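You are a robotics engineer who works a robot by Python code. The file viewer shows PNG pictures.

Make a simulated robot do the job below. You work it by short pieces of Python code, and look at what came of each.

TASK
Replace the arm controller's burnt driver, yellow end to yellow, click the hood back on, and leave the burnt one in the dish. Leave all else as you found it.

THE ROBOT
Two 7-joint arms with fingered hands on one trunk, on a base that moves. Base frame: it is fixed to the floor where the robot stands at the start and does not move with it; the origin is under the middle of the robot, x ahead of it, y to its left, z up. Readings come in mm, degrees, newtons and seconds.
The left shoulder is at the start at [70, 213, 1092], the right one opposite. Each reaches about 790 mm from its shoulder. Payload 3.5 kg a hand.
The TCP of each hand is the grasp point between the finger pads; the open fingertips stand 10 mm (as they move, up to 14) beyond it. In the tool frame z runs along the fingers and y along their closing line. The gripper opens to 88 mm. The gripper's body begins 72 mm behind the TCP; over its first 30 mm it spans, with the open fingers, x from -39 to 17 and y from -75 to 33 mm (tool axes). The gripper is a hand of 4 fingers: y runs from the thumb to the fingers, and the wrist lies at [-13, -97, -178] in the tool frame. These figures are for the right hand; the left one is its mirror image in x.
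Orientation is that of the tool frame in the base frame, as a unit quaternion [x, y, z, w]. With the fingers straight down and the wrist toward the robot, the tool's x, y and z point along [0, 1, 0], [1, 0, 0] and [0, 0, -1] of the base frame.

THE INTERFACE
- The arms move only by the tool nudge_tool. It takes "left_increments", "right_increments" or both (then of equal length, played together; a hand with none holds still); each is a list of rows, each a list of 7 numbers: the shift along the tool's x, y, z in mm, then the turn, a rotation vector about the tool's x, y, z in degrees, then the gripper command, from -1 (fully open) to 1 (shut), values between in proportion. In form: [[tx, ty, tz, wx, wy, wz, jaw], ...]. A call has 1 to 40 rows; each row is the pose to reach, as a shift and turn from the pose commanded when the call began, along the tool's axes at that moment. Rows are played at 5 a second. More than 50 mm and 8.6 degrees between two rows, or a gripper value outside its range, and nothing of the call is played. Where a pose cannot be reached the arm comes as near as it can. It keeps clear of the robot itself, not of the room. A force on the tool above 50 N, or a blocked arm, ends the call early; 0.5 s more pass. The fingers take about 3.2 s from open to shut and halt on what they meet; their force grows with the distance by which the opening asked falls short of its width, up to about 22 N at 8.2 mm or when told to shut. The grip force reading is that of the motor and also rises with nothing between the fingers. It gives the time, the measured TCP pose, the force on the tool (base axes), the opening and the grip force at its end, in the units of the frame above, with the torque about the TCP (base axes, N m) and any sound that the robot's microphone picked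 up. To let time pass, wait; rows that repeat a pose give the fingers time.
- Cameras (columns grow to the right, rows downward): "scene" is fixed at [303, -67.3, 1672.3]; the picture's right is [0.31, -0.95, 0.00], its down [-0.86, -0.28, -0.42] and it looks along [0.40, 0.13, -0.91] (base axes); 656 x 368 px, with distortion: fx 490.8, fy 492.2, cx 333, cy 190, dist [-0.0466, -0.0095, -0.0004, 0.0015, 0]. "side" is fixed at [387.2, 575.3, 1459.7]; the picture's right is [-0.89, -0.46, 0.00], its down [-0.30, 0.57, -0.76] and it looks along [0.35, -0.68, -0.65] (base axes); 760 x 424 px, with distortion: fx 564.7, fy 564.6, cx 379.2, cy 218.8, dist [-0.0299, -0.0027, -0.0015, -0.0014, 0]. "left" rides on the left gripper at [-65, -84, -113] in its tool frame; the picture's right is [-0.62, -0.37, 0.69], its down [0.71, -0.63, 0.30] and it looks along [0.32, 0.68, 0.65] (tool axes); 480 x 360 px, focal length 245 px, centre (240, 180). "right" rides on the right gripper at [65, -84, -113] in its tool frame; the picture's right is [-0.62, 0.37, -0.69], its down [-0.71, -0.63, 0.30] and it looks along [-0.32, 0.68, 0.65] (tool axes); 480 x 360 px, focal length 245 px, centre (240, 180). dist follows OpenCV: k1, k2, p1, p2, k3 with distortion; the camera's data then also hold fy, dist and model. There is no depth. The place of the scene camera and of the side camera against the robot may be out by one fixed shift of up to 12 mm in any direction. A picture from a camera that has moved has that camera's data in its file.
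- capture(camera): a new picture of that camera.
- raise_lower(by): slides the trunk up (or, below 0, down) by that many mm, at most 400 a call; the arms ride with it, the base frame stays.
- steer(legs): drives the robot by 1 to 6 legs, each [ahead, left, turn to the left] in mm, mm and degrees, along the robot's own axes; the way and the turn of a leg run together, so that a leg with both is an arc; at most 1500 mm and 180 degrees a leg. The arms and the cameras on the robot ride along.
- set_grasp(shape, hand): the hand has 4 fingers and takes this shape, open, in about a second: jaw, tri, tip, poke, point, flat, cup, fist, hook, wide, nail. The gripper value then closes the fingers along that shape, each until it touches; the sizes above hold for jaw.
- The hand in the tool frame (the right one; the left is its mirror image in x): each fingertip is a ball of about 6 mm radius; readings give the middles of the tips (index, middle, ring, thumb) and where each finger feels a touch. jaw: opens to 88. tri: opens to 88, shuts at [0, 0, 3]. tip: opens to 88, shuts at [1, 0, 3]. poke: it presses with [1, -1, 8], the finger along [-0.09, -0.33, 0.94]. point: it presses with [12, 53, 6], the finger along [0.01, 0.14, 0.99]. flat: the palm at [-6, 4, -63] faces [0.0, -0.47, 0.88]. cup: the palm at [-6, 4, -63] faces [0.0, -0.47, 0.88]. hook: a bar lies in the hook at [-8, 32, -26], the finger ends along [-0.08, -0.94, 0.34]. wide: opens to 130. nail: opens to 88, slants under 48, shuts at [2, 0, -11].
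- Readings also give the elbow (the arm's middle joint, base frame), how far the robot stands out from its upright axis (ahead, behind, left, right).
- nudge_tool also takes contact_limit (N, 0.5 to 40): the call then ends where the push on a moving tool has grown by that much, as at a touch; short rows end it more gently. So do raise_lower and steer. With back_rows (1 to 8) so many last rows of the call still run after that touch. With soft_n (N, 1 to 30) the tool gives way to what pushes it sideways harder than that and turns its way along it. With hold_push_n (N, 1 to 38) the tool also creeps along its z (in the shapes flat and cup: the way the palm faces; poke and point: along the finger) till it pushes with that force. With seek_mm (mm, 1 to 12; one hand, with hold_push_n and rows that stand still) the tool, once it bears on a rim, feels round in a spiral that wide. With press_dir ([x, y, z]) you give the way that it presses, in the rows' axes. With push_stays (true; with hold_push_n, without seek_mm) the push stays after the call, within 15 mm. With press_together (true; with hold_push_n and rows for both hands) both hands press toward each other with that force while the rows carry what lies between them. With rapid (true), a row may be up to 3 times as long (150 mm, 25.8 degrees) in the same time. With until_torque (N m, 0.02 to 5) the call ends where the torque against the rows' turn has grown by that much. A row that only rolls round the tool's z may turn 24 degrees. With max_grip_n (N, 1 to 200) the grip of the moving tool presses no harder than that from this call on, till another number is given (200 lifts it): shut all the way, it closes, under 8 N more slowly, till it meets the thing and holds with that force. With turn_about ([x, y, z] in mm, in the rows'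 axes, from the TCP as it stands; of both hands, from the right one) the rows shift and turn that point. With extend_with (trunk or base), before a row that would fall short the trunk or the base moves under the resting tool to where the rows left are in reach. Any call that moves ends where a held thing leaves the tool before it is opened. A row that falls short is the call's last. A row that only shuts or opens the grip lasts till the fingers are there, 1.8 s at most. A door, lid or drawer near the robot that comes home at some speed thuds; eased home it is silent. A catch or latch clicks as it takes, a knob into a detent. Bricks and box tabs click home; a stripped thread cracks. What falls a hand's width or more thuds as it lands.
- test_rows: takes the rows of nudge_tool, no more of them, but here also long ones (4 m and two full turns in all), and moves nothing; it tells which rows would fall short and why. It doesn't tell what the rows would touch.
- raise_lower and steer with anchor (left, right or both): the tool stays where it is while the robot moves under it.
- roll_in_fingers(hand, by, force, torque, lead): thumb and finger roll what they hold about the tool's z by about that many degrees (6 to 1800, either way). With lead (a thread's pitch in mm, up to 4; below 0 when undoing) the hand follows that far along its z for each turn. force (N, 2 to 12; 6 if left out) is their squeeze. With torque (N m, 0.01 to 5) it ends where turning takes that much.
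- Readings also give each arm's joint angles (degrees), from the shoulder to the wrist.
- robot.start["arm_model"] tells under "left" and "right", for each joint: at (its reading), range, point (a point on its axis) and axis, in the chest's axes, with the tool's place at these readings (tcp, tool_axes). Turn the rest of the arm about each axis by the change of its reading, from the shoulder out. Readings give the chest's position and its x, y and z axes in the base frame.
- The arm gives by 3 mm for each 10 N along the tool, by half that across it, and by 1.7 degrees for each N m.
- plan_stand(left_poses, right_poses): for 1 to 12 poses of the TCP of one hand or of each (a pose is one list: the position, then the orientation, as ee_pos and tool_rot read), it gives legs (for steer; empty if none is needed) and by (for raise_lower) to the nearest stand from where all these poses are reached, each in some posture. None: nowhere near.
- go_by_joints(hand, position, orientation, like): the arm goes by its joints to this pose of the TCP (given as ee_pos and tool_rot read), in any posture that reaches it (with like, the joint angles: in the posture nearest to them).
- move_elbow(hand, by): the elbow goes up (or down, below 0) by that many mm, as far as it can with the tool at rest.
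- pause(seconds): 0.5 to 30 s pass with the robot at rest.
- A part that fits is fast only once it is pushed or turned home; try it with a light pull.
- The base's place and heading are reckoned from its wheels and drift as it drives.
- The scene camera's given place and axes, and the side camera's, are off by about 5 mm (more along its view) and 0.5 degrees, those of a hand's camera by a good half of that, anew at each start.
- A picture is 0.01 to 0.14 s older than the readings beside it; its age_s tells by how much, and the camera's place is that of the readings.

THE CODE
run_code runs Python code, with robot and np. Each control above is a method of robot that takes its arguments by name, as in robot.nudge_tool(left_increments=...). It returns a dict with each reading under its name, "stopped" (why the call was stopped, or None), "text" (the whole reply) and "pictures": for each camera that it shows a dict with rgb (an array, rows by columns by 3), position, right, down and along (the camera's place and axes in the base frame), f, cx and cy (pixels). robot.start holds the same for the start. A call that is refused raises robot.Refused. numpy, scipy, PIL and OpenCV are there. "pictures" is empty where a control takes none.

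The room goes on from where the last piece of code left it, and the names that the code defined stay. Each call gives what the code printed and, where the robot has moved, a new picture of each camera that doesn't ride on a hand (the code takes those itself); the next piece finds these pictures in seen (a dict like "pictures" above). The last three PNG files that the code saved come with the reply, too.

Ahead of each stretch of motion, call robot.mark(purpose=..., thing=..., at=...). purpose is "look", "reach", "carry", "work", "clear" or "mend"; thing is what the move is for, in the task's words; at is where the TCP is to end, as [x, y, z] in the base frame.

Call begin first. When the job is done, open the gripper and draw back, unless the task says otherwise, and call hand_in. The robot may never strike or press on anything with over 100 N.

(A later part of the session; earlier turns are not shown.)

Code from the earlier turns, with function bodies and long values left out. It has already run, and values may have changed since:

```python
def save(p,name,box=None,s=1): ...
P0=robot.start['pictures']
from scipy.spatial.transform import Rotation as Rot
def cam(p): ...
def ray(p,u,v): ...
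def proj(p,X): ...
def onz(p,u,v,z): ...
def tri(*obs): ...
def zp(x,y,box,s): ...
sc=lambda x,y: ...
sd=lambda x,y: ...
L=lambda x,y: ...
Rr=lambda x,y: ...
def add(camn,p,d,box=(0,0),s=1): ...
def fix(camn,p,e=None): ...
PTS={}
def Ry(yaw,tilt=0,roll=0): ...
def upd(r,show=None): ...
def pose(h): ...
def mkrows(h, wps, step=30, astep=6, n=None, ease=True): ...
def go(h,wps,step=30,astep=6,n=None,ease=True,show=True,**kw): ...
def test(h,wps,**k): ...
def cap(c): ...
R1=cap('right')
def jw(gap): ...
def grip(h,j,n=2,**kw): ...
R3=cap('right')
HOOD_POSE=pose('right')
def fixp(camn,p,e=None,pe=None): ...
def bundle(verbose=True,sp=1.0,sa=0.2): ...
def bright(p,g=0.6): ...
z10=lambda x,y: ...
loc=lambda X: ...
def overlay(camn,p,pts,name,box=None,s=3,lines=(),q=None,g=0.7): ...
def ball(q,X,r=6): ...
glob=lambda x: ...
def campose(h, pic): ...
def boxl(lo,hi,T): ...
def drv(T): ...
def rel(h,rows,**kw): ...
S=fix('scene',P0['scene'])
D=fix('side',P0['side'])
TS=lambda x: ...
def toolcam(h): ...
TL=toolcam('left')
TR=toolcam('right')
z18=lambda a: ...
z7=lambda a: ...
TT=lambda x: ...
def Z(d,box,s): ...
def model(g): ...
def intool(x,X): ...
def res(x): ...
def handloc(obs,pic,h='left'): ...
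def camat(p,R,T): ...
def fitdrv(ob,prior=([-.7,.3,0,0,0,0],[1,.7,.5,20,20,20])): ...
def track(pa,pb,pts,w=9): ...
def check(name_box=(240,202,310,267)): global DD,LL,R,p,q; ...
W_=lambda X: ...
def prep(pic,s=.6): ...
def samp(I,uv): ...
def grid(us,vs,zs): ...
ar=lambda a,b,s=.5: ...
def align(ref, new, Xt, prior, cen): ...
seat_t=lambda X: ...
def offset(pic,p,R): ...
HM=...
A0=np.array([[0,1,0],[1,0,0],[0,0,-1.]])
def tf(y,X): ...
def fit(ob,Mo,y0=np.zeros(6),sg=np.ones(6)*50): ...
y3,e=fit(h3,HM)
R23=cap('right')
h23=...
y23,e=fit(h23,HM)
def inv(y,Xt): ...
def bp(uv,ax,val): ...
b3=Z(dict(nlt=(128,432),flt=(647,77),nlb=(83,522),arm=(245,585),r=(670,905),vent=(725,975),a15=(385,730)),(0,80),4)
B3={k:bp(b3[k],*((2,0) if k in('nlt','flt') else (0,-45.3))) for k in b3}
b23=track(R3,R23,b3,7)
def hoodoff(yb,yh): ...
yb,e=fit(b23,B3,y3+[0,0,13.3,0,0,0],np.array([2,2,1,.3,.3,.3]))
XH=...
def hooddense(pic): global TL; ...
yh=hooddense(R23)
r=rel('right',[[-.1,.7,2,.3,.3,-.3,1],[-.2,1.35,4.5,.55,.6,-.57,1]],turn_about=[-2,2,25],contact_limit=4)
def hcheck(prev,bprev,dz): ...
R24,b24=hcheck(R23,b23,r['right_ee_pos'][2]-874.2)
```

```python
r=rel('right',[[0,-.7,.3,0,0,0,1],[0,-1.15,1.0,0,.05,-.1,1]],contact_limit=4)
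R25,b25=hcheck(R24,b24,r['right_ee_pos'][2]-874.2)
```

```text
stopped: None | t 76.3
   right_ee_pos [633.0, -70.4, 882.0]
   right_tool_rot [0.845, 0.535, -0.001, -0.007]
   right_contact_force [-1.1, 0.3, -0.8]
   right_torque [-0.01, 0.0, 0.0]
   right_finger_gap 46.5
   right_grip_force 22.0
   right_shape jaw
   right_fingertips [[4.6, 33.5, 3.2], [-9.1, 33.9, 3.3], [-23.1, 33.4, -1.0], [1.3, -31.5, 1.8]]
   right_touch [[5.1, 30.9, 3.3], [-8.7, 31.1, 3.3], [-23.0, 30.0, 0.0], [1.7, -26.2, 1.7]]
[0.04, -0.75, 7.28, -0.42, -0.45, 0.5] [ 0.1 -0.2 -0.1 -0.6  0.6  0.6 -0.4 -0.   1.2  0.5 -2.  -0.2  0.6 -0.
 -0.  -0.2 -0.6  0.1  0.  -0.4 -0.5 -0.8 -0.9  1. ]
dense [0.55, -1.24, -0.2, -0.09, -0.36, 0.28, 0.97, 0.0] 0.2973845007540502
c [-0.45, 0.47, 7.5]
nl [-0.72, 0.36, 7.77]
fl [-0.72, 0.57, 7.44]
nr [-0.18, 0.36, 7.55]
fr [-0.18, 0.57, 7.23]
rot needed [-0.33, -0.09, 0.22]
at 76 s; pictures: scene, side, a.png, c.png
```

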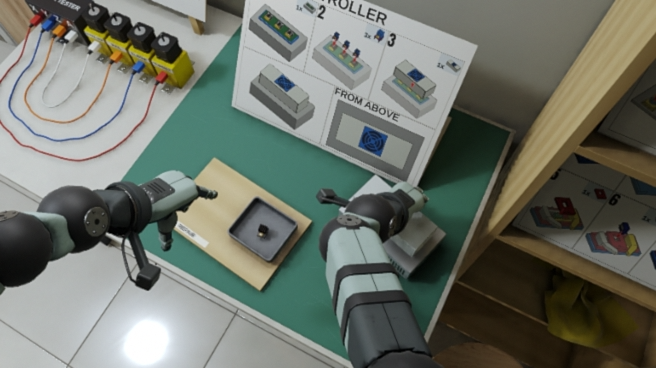

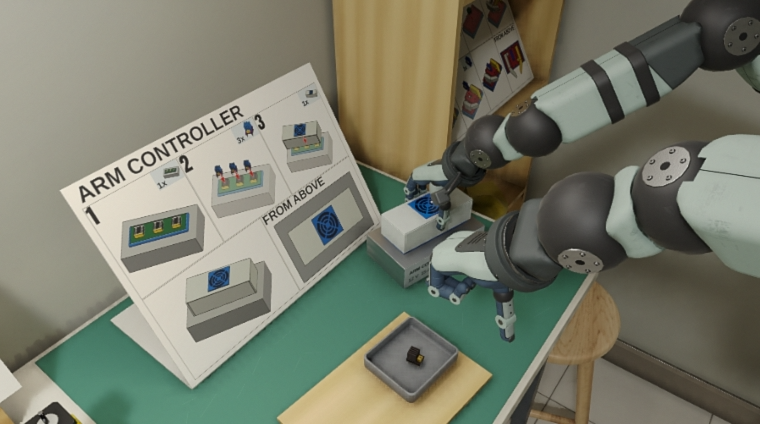

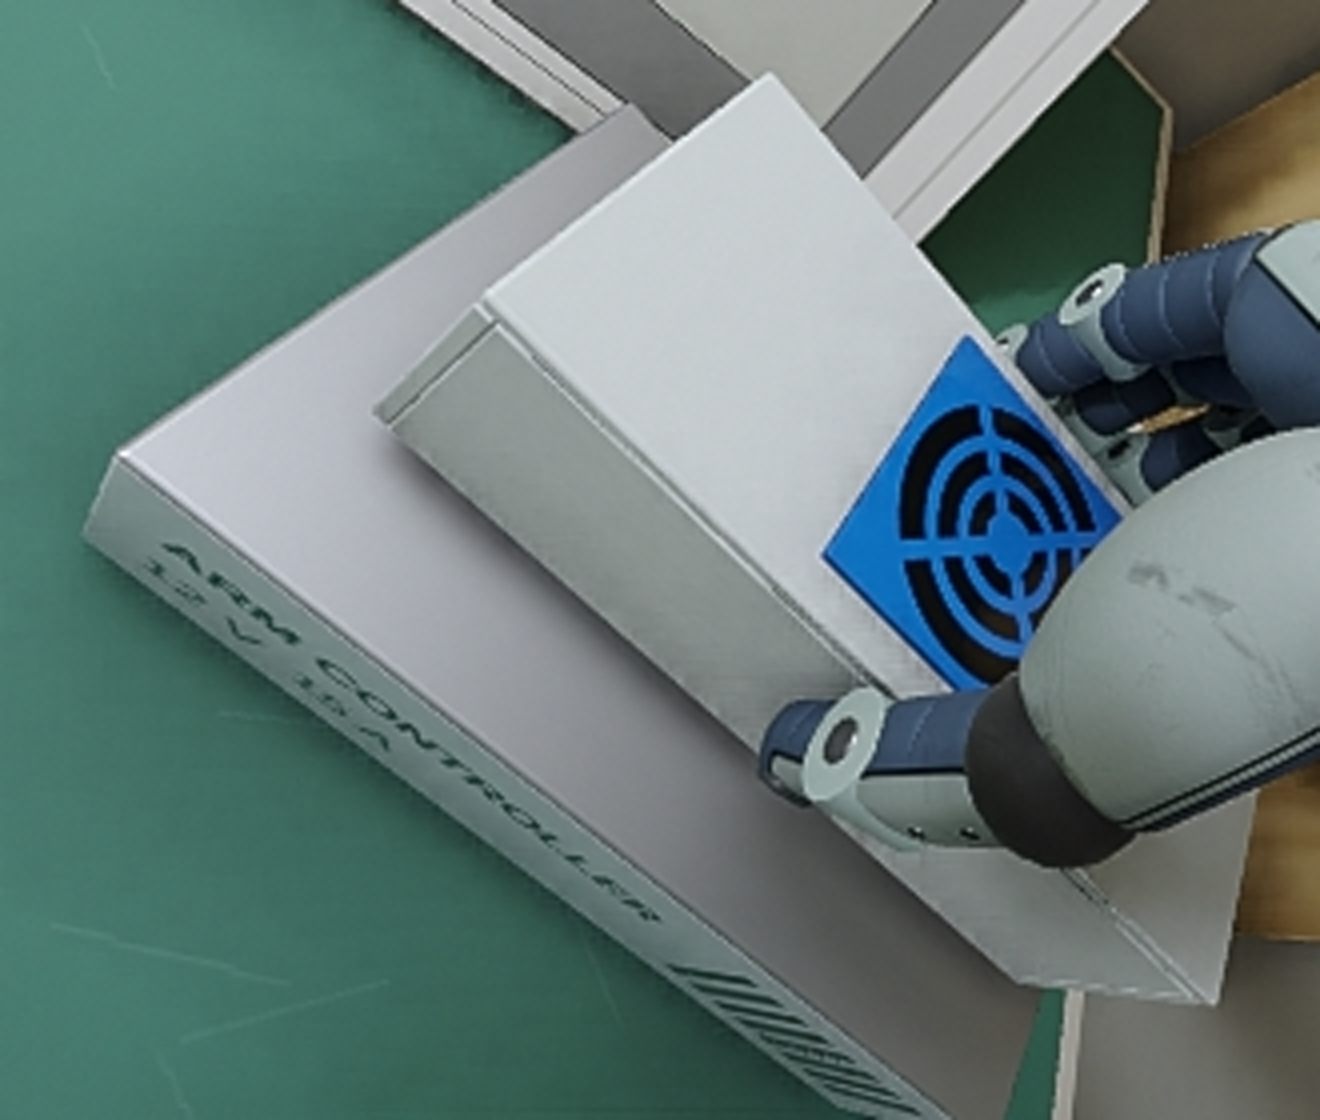

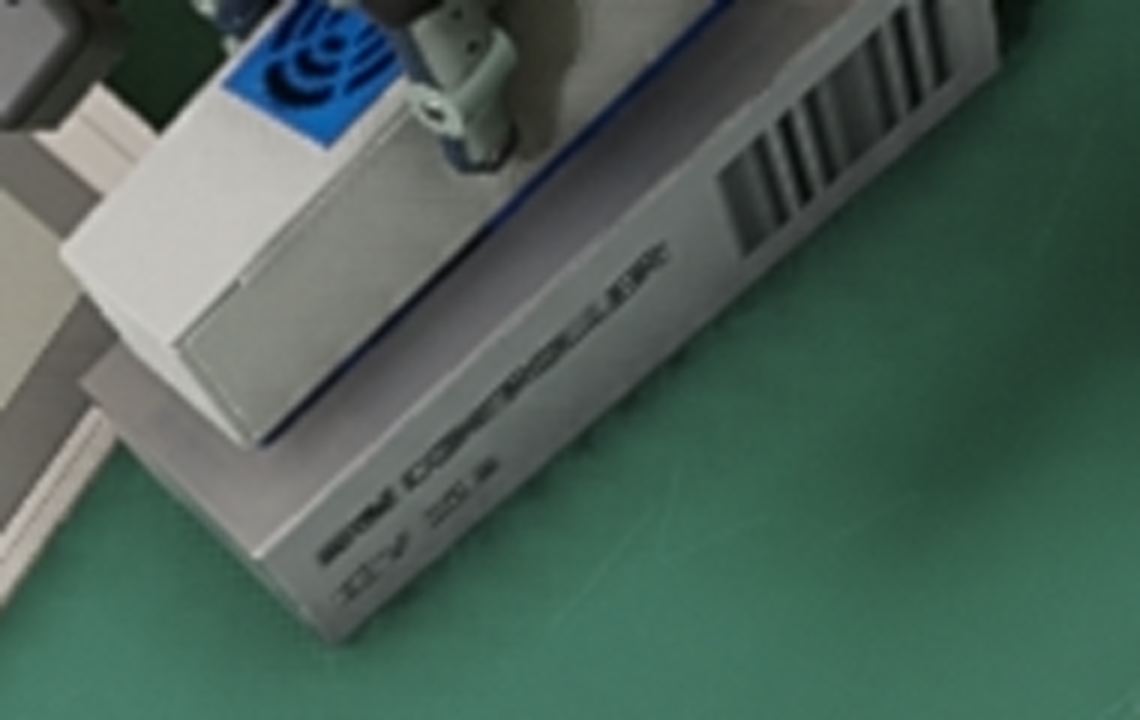

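```python
robot.mark(purpose='work',thing='hood',at=[633,-70,874])
r=rel('right',[[-.25,.2,z,0,0,0,1] for z in (1,2,3.5,5,6.5,8,9.5,11,12.2,13.2)],contact_limit=12)
R26,b26=hcheck(R25,b25,r['right_ee_pos'][2]-874.2)
```

```text
stopped: None | t 78.6
   right_ee_pos [633.6, -69.4, 873.1]
   right_tool_rot [0.845, 0.534, 0.001, -0.004]
   right_contact_force [-1.9, -0.7, 8.4]
   right_torque [-0.02, 0.0, -0.04]
   right_finger_gap 46.2
   right_grip_force 21.8
   right_shape jaw
   right_fingertips [[4.6, 33.5, 3.2], [-9.1, 33.9, 3.3], [-23.1, 33.4, -1.0], [0.3, -30.7, 2.4]]
   right_touch [[4.9, 31.5, 3.1], [-8.7, 29.8, 3.1], [-22.7, 30.8, 0.6], [0.6, -27.5, 2.2]]
   heard snap
[1.56, -0.84, -1.01, 0.05, -1.03, -0.12] [-5.2 -1.5 24.8 16.1 -2.1  1.1 -4.1 -1.5  0.4 -3.1  1.6 -3.4 -0.5 -1.2
 -8.4 -2.4 -3.2 -4.2  0.8 -0.4  0.1  0.1 -2.1 -0.2]
dense [0.22, -1.55, -1.08, 0.07, -0.58, 0.19, 0.97, 0.0] 0.25161383467972015
c [-0.72, -1.14, 0.05]
nl [-0.35, -0.99, 0.6]
fl [-0.35, -1.29, 0.58]
nr [-1.09, -0.99, -0.47]
fr [-1.09, -1.29, -0.49]
rot needed [-0.02, -0.45, -0.3]
at 79 s; pictures: scene, side, a.png, c.png
```

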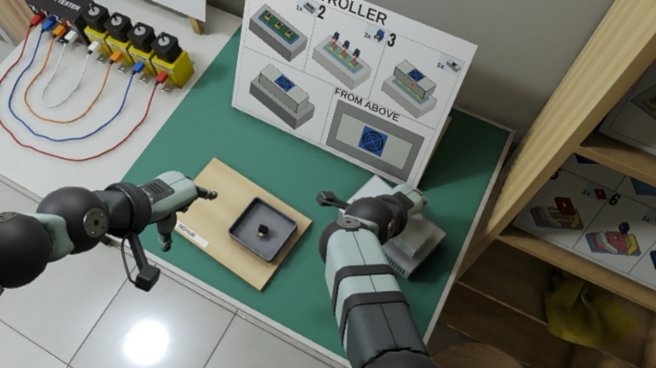

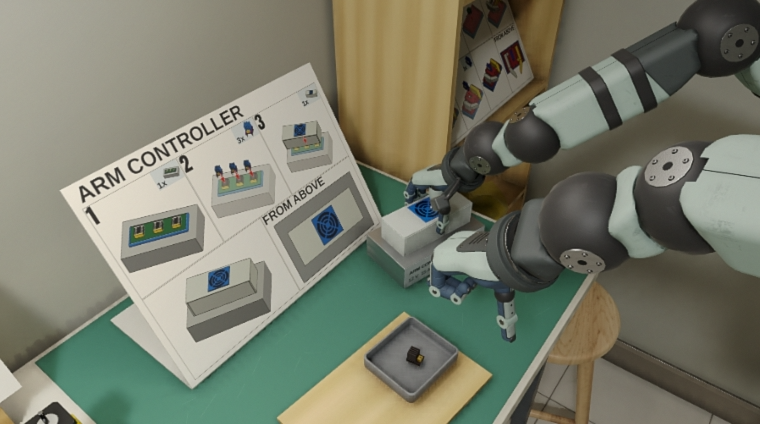

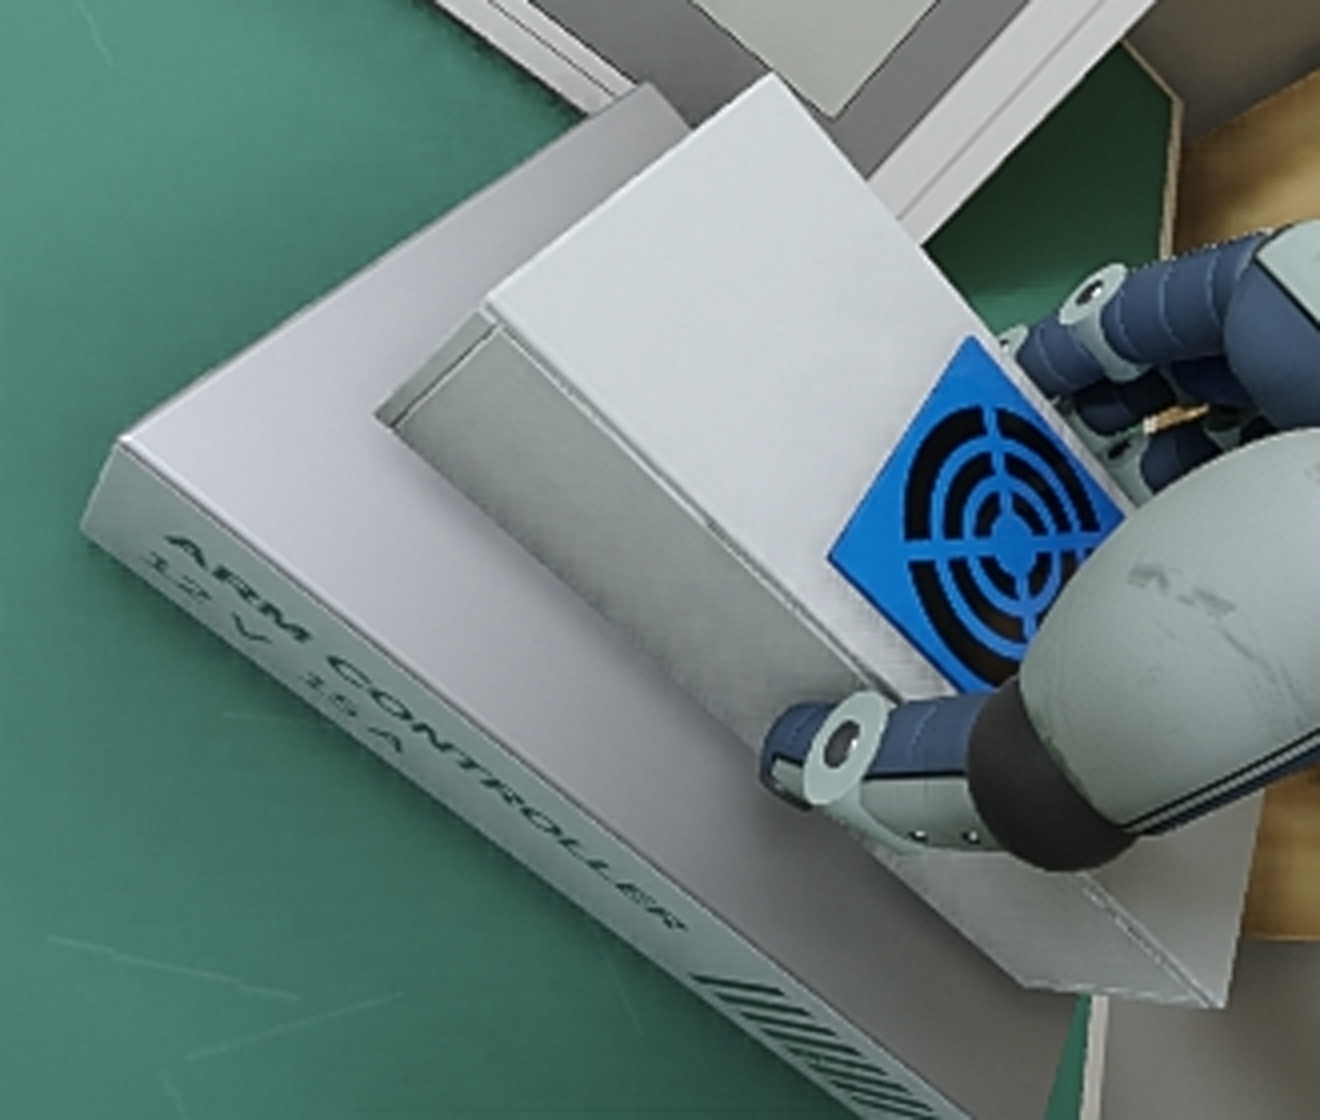

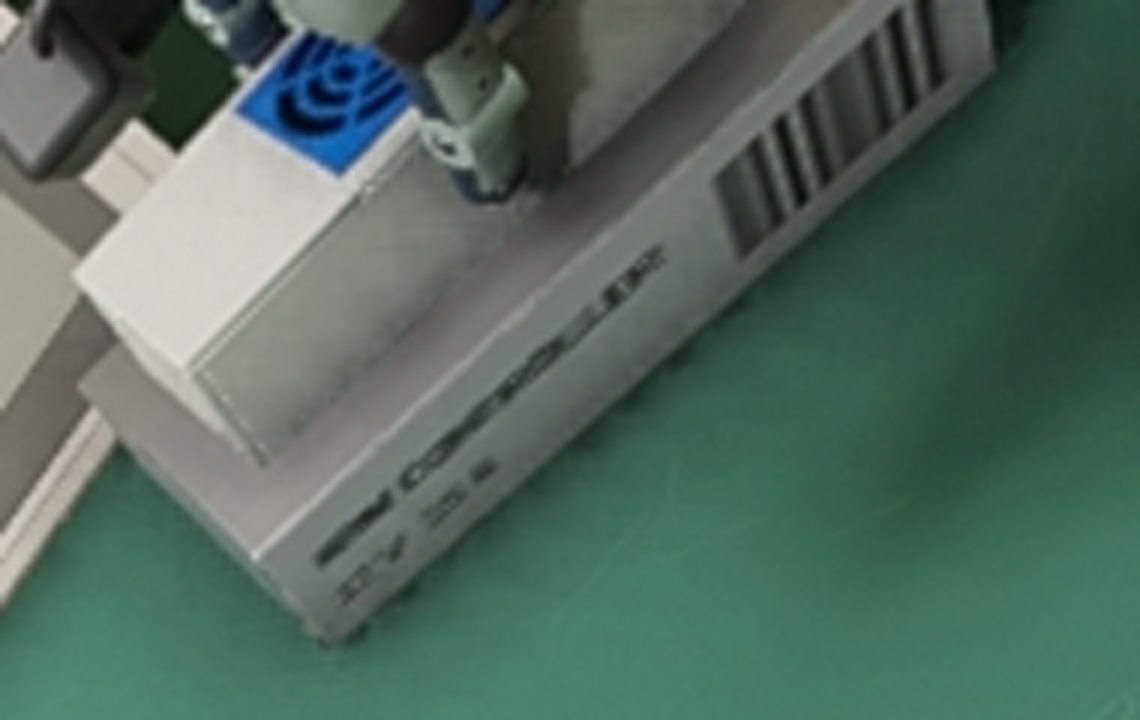

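```python
r=rel('right',[[0,0,-z,0,0,0,1] for z in (2,4,5.3,6.1,6.7,6.7,6.7,6.7)])
R27,b27=hcheck(R3,b3,r['right_ee_pos'][2]-874.2)
```

```text
stopped: None | t 80.2
   right_ee_pos [633.7, -70.1, 874.8]
   right_tool_rot [0.846, 0.534, 0.002, -0.005]
   right_contact_force [0.1, -1.1, -6.3]
   right_mean force [0.51, -1.05, -5.61]
   right_torque [0.02, -0.01, 0.0]
   right_finger_gap 46.4
   right_grip_force 22.7
   right_shape jaw
   right_fingertips [[4.6, 33.5, 3.2], [-9.1, 33.9, 3.3], [-23.1, 33.4, -1.0], [0.3, -30.7, 2.4]]
   right_touch [[5.3, 31.3, 2.9], [-8.7, 31.5, 2.8], [-23.3, 29.6, 0.6], [-0.7, -26.9, 1.9]]
[0.34, -1.06, 0.02, -0.17, -0.62, 0.42] [ 0.3 -0.2 -0.   0.3  0.3  0.7 -0.2 -0.4  1.2  0.6 -1.8 -0.5  0.1  0.1
 -0.1 -0.6 -0.3  0.   0.2 -0.5 -0.6 -0.3 -1.2  0.8]
dense [0.36, -1.24, 0.11, -0.07, -0.72, 0.29, 1.03, 0.01] 0.310107400577347
c [-0.22, -0.02, -0.08]
nl [-0.38, -0.09, -0.16]
fl [-0.38, 0.04, -0.26]
nr [-0.06, -0.09, 0.1]
fr [-0.06, 0.04, 0.0]
rot needed [-0.1, 0.11, 0.13]
at 80 s; pictures: scene, side, a.png, c.png
```

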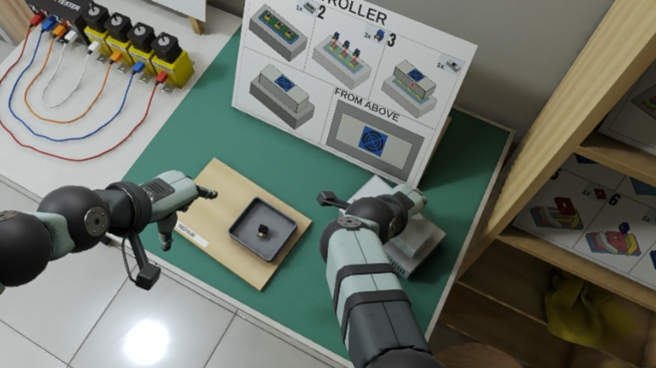

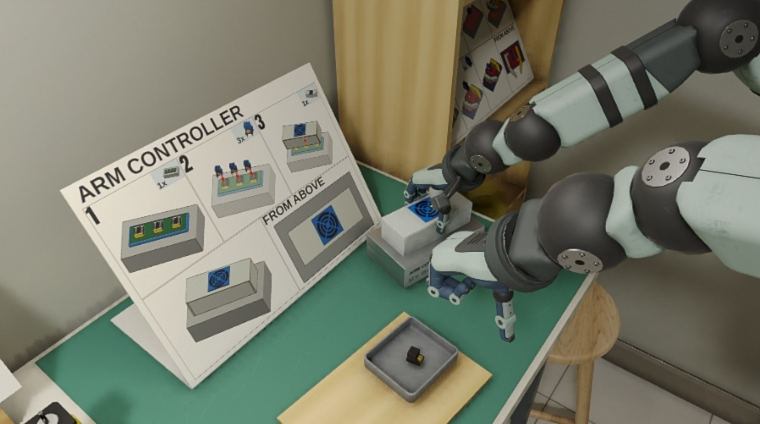

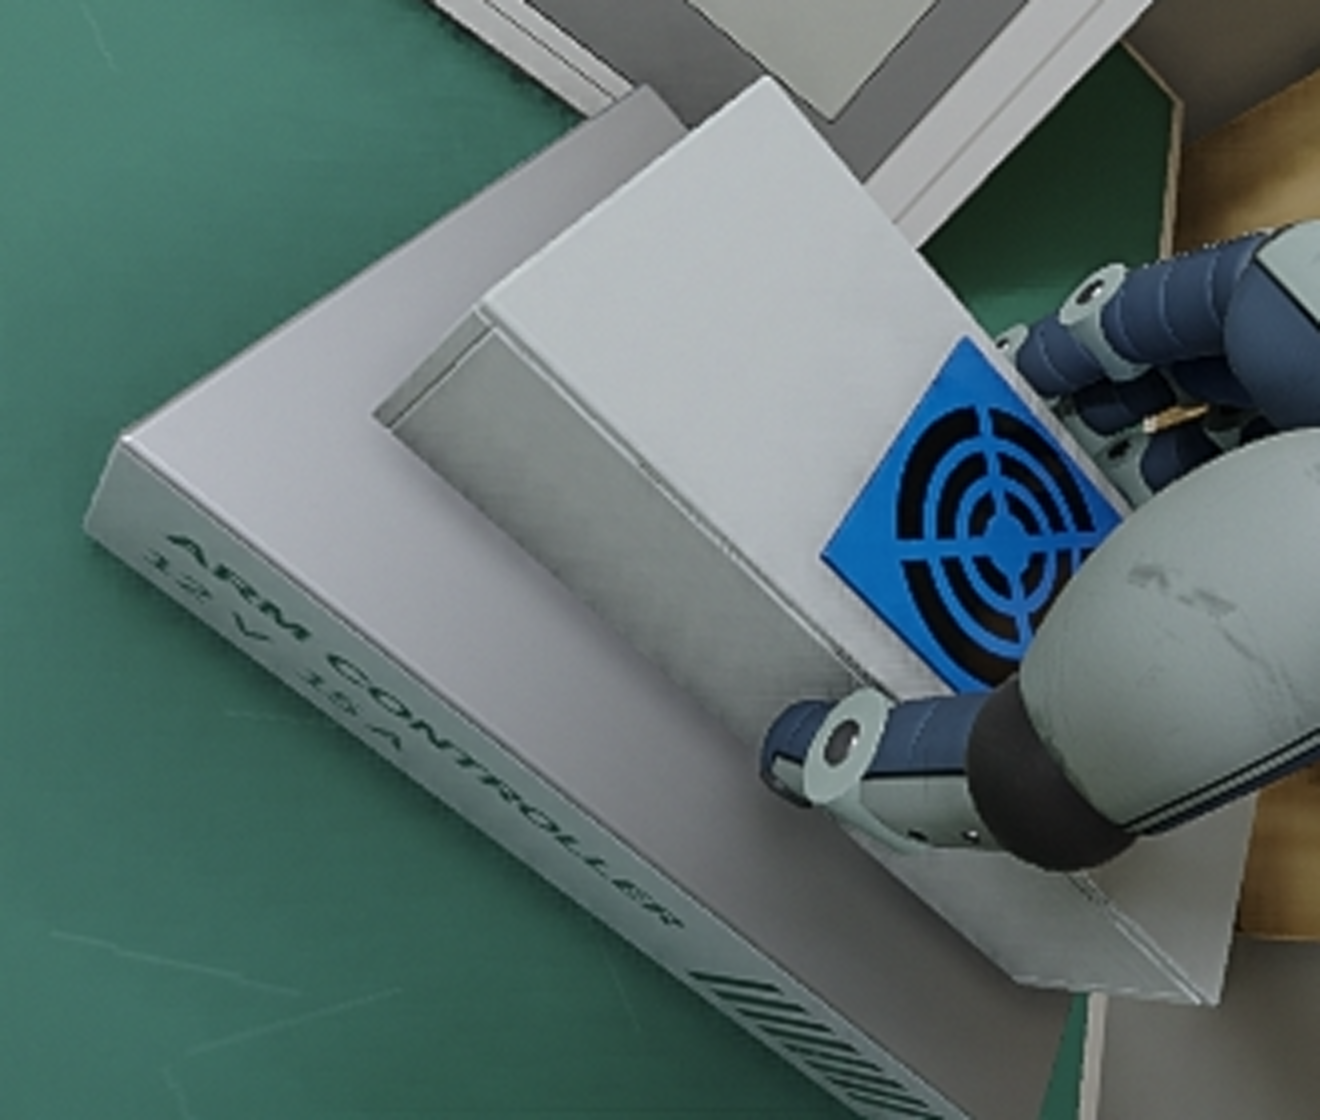

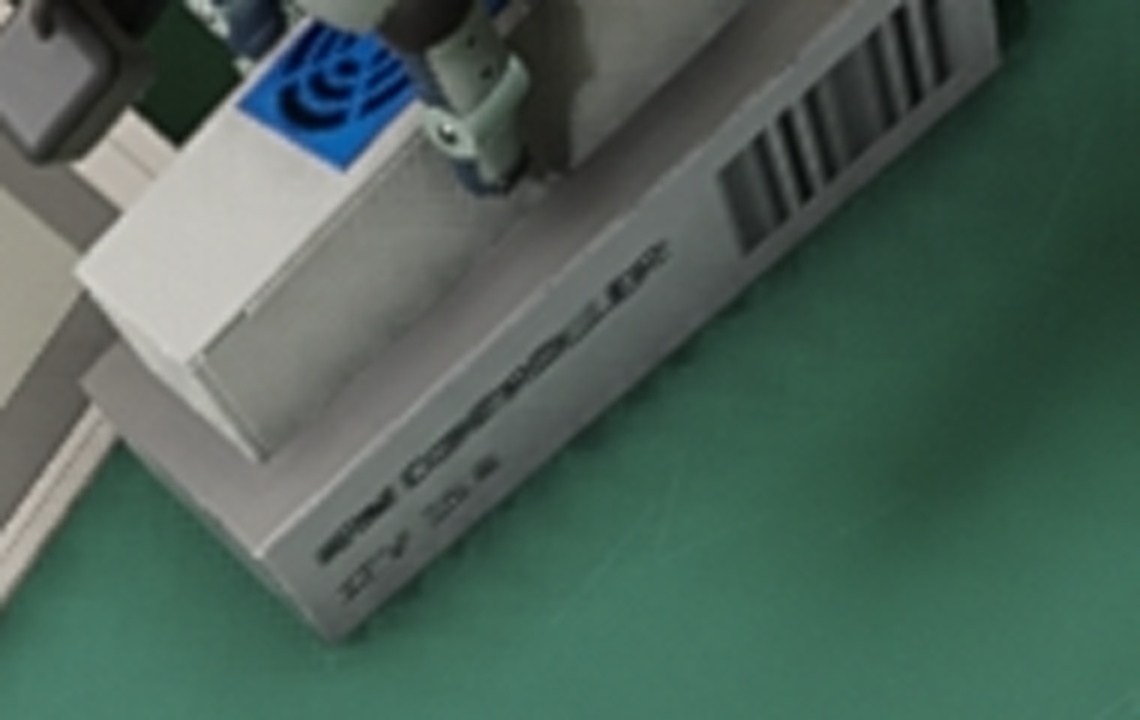

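```python
robot.mark(purpose='clear',thing='hood',at=[505,-225,1030])
r=rel('right',[[0,0,2.6,0,0,0,1],[0,0,2.6,0,0,0,-1]])
if r['right_finger_gap']>72 and 'heard' not in r:
    p,R=pose('right')
    r=go('right',[(p+[0,0,36],None,-1),(p+[-14,-18,72],None,-1),((505,-225,1030),Ry(-5),-1)],step=28)
    Sf=cap('scene');Rf=cap('right');Lf=cap('left')
    save(Rf,'a.png',(0,0,220,200),5); save(Lf,'b.png',(220,0,480,340),3.5)
    save(np.concatenate([P0['scene']['rgb'],Sf['rgb']],0),'c.png',None,1.8)
```

```text
stopped: None | t 82.1
   right_ee_pos [634.4, -68.6, 872.3]
   right_tool_rot [0.845, 0.535, 0.002, -0.005]
   right_contact_force [-0.3, -0.2, -0.4]
   right_torque [0.01, 0.02, -0.01]
   right_finger_gap 88.1
   right_grip_force 0.1
   right_shape jaw
   right_fingertips [[5.4, 50.2, 2.1], [-9.4, 50.1, 2.9], [-22.7, 49.6, -0.7], [-0.3, -50.0, 1.3]]
stopped: None | t 85.2
   right_ee_pos [505.4, -226.6, 1030.6]
   right_tool_rot [0.736, 0.676, 0.003, -0.002]
   right_contact_force [-0.9, -0.6, -0.6]
   right_torque [0.0, 0.01, -0.03]
   right_finger_gap 88.1
   right_grip_force 0.0
   right_shape jaw
   right_fingertips [[5.4, 50.2, 2.1], [-9.4, 50.1, 2.9], [-22.7, 49.6, -0.7], [-0.3, -50.0, 1.3]]
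at 85 s; pictures: scene, side, a.png, b.png, c.png
```

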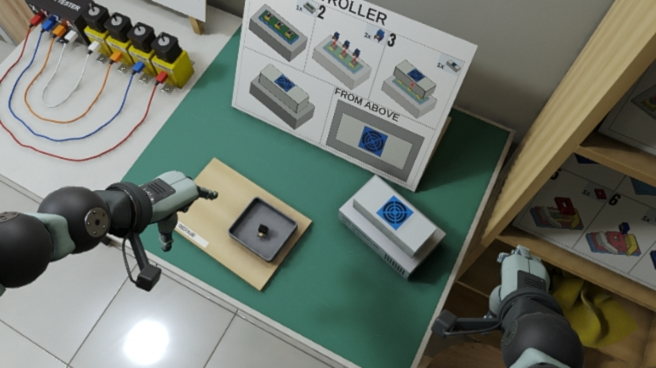

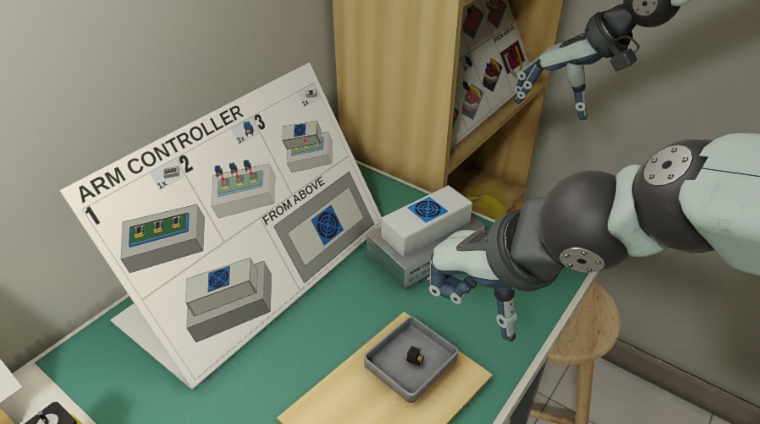

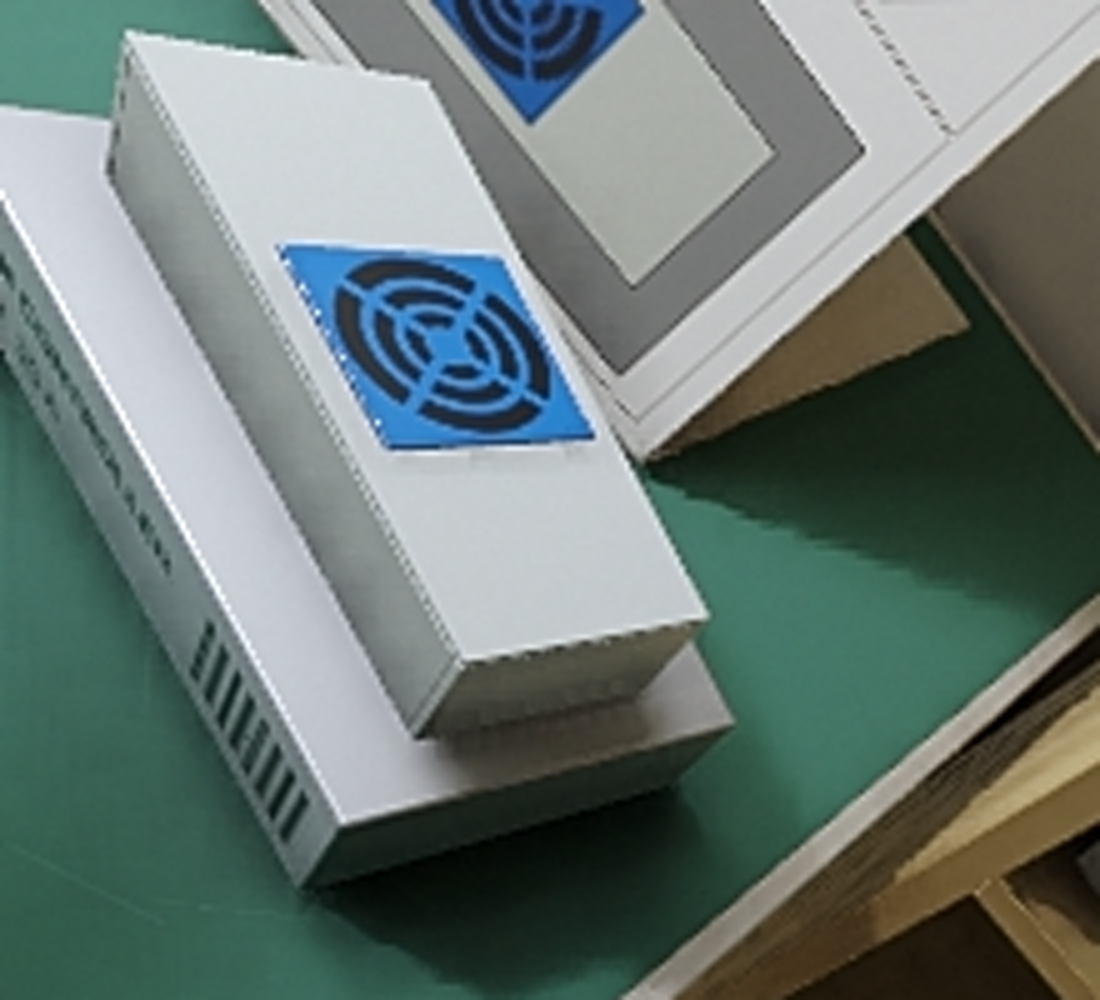

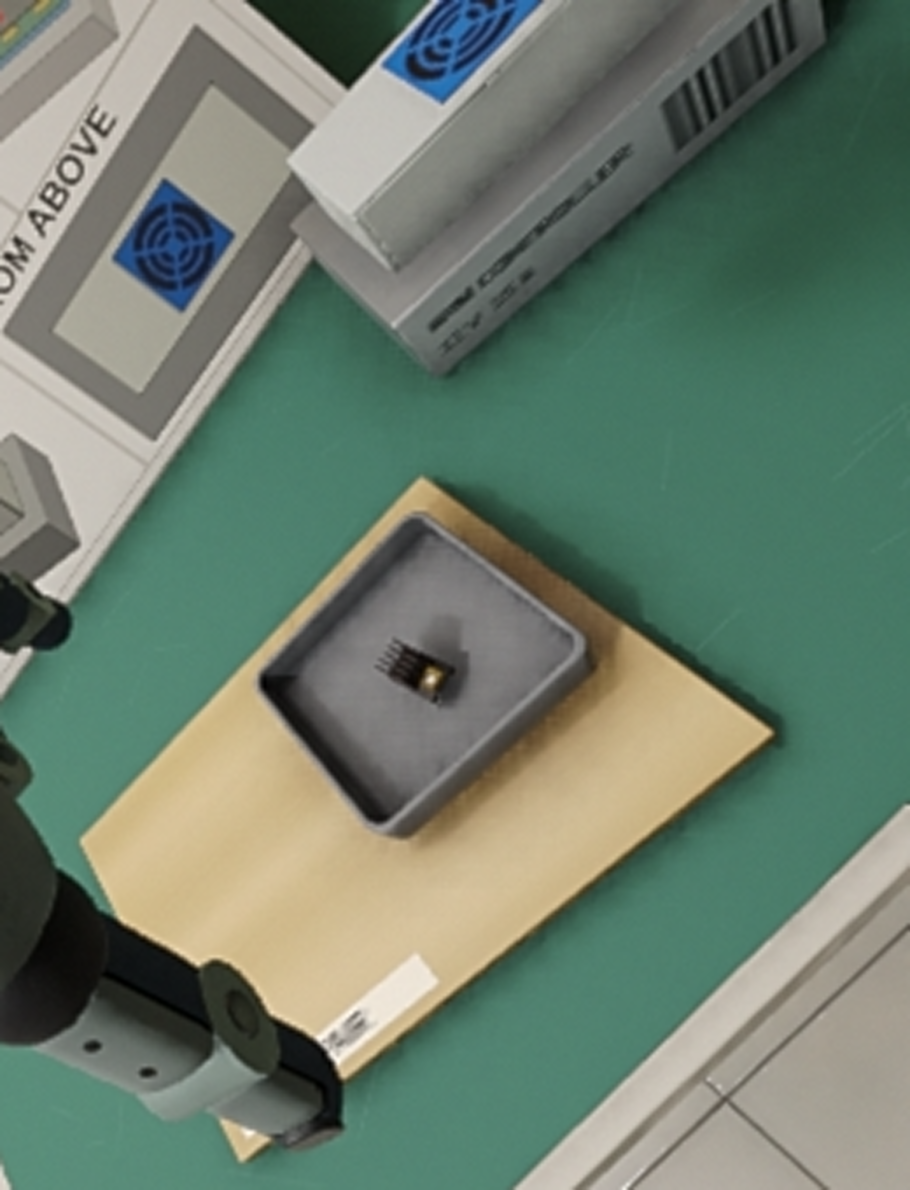

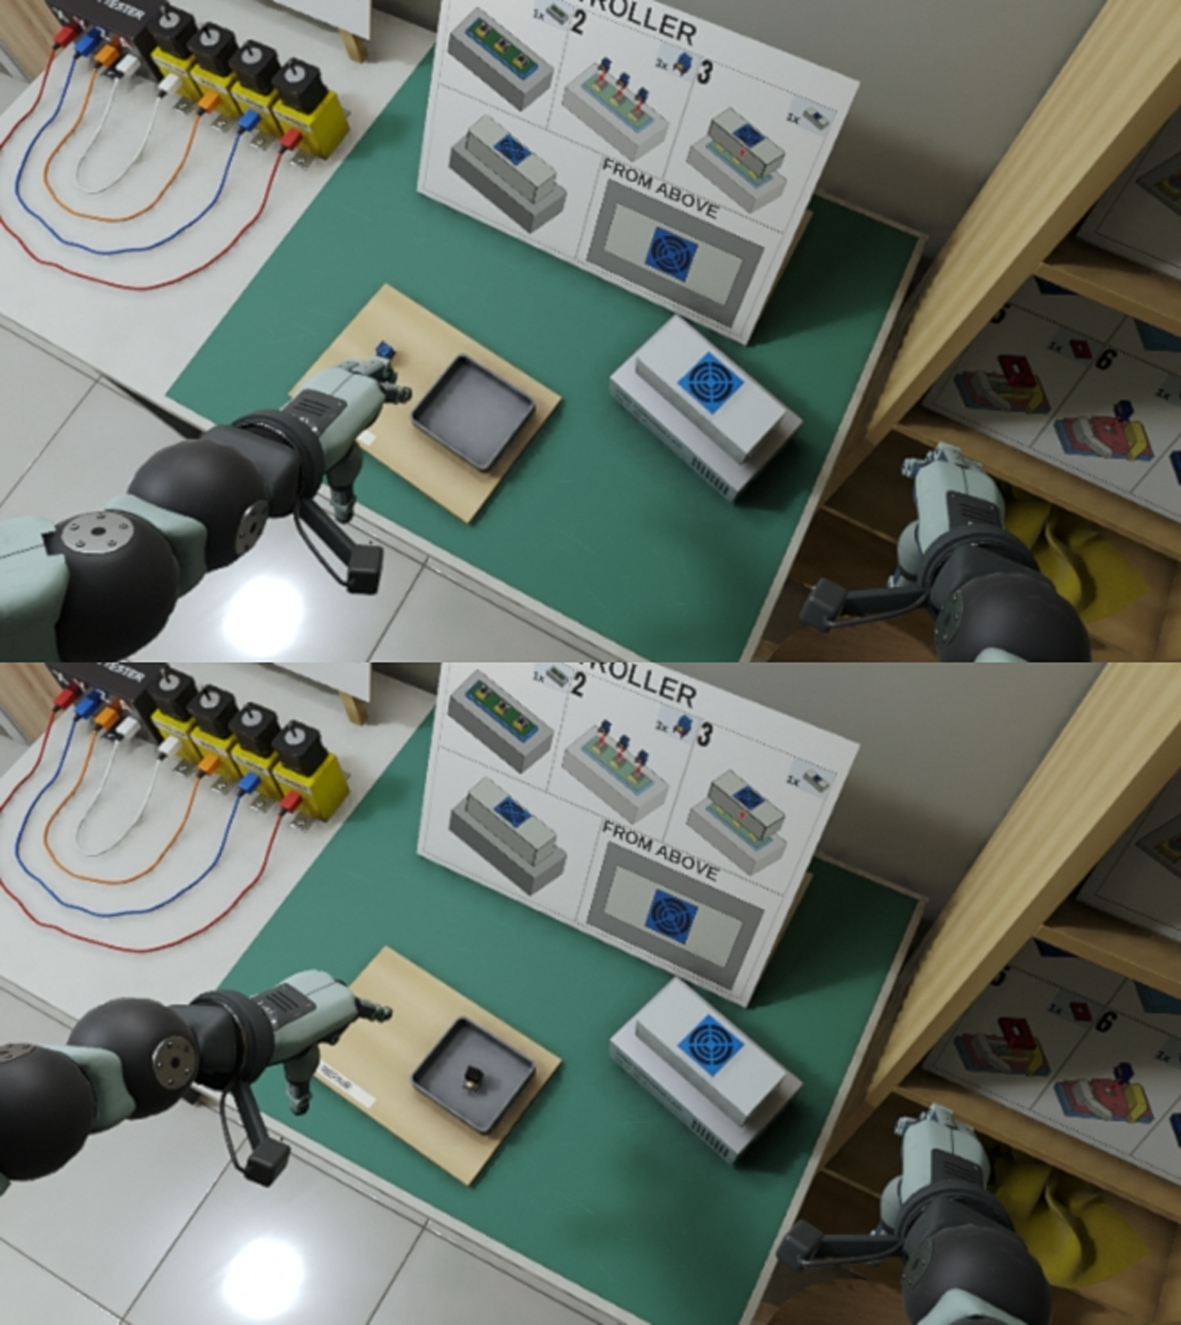

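Request:
hand_in()

```text
Handed in.
```

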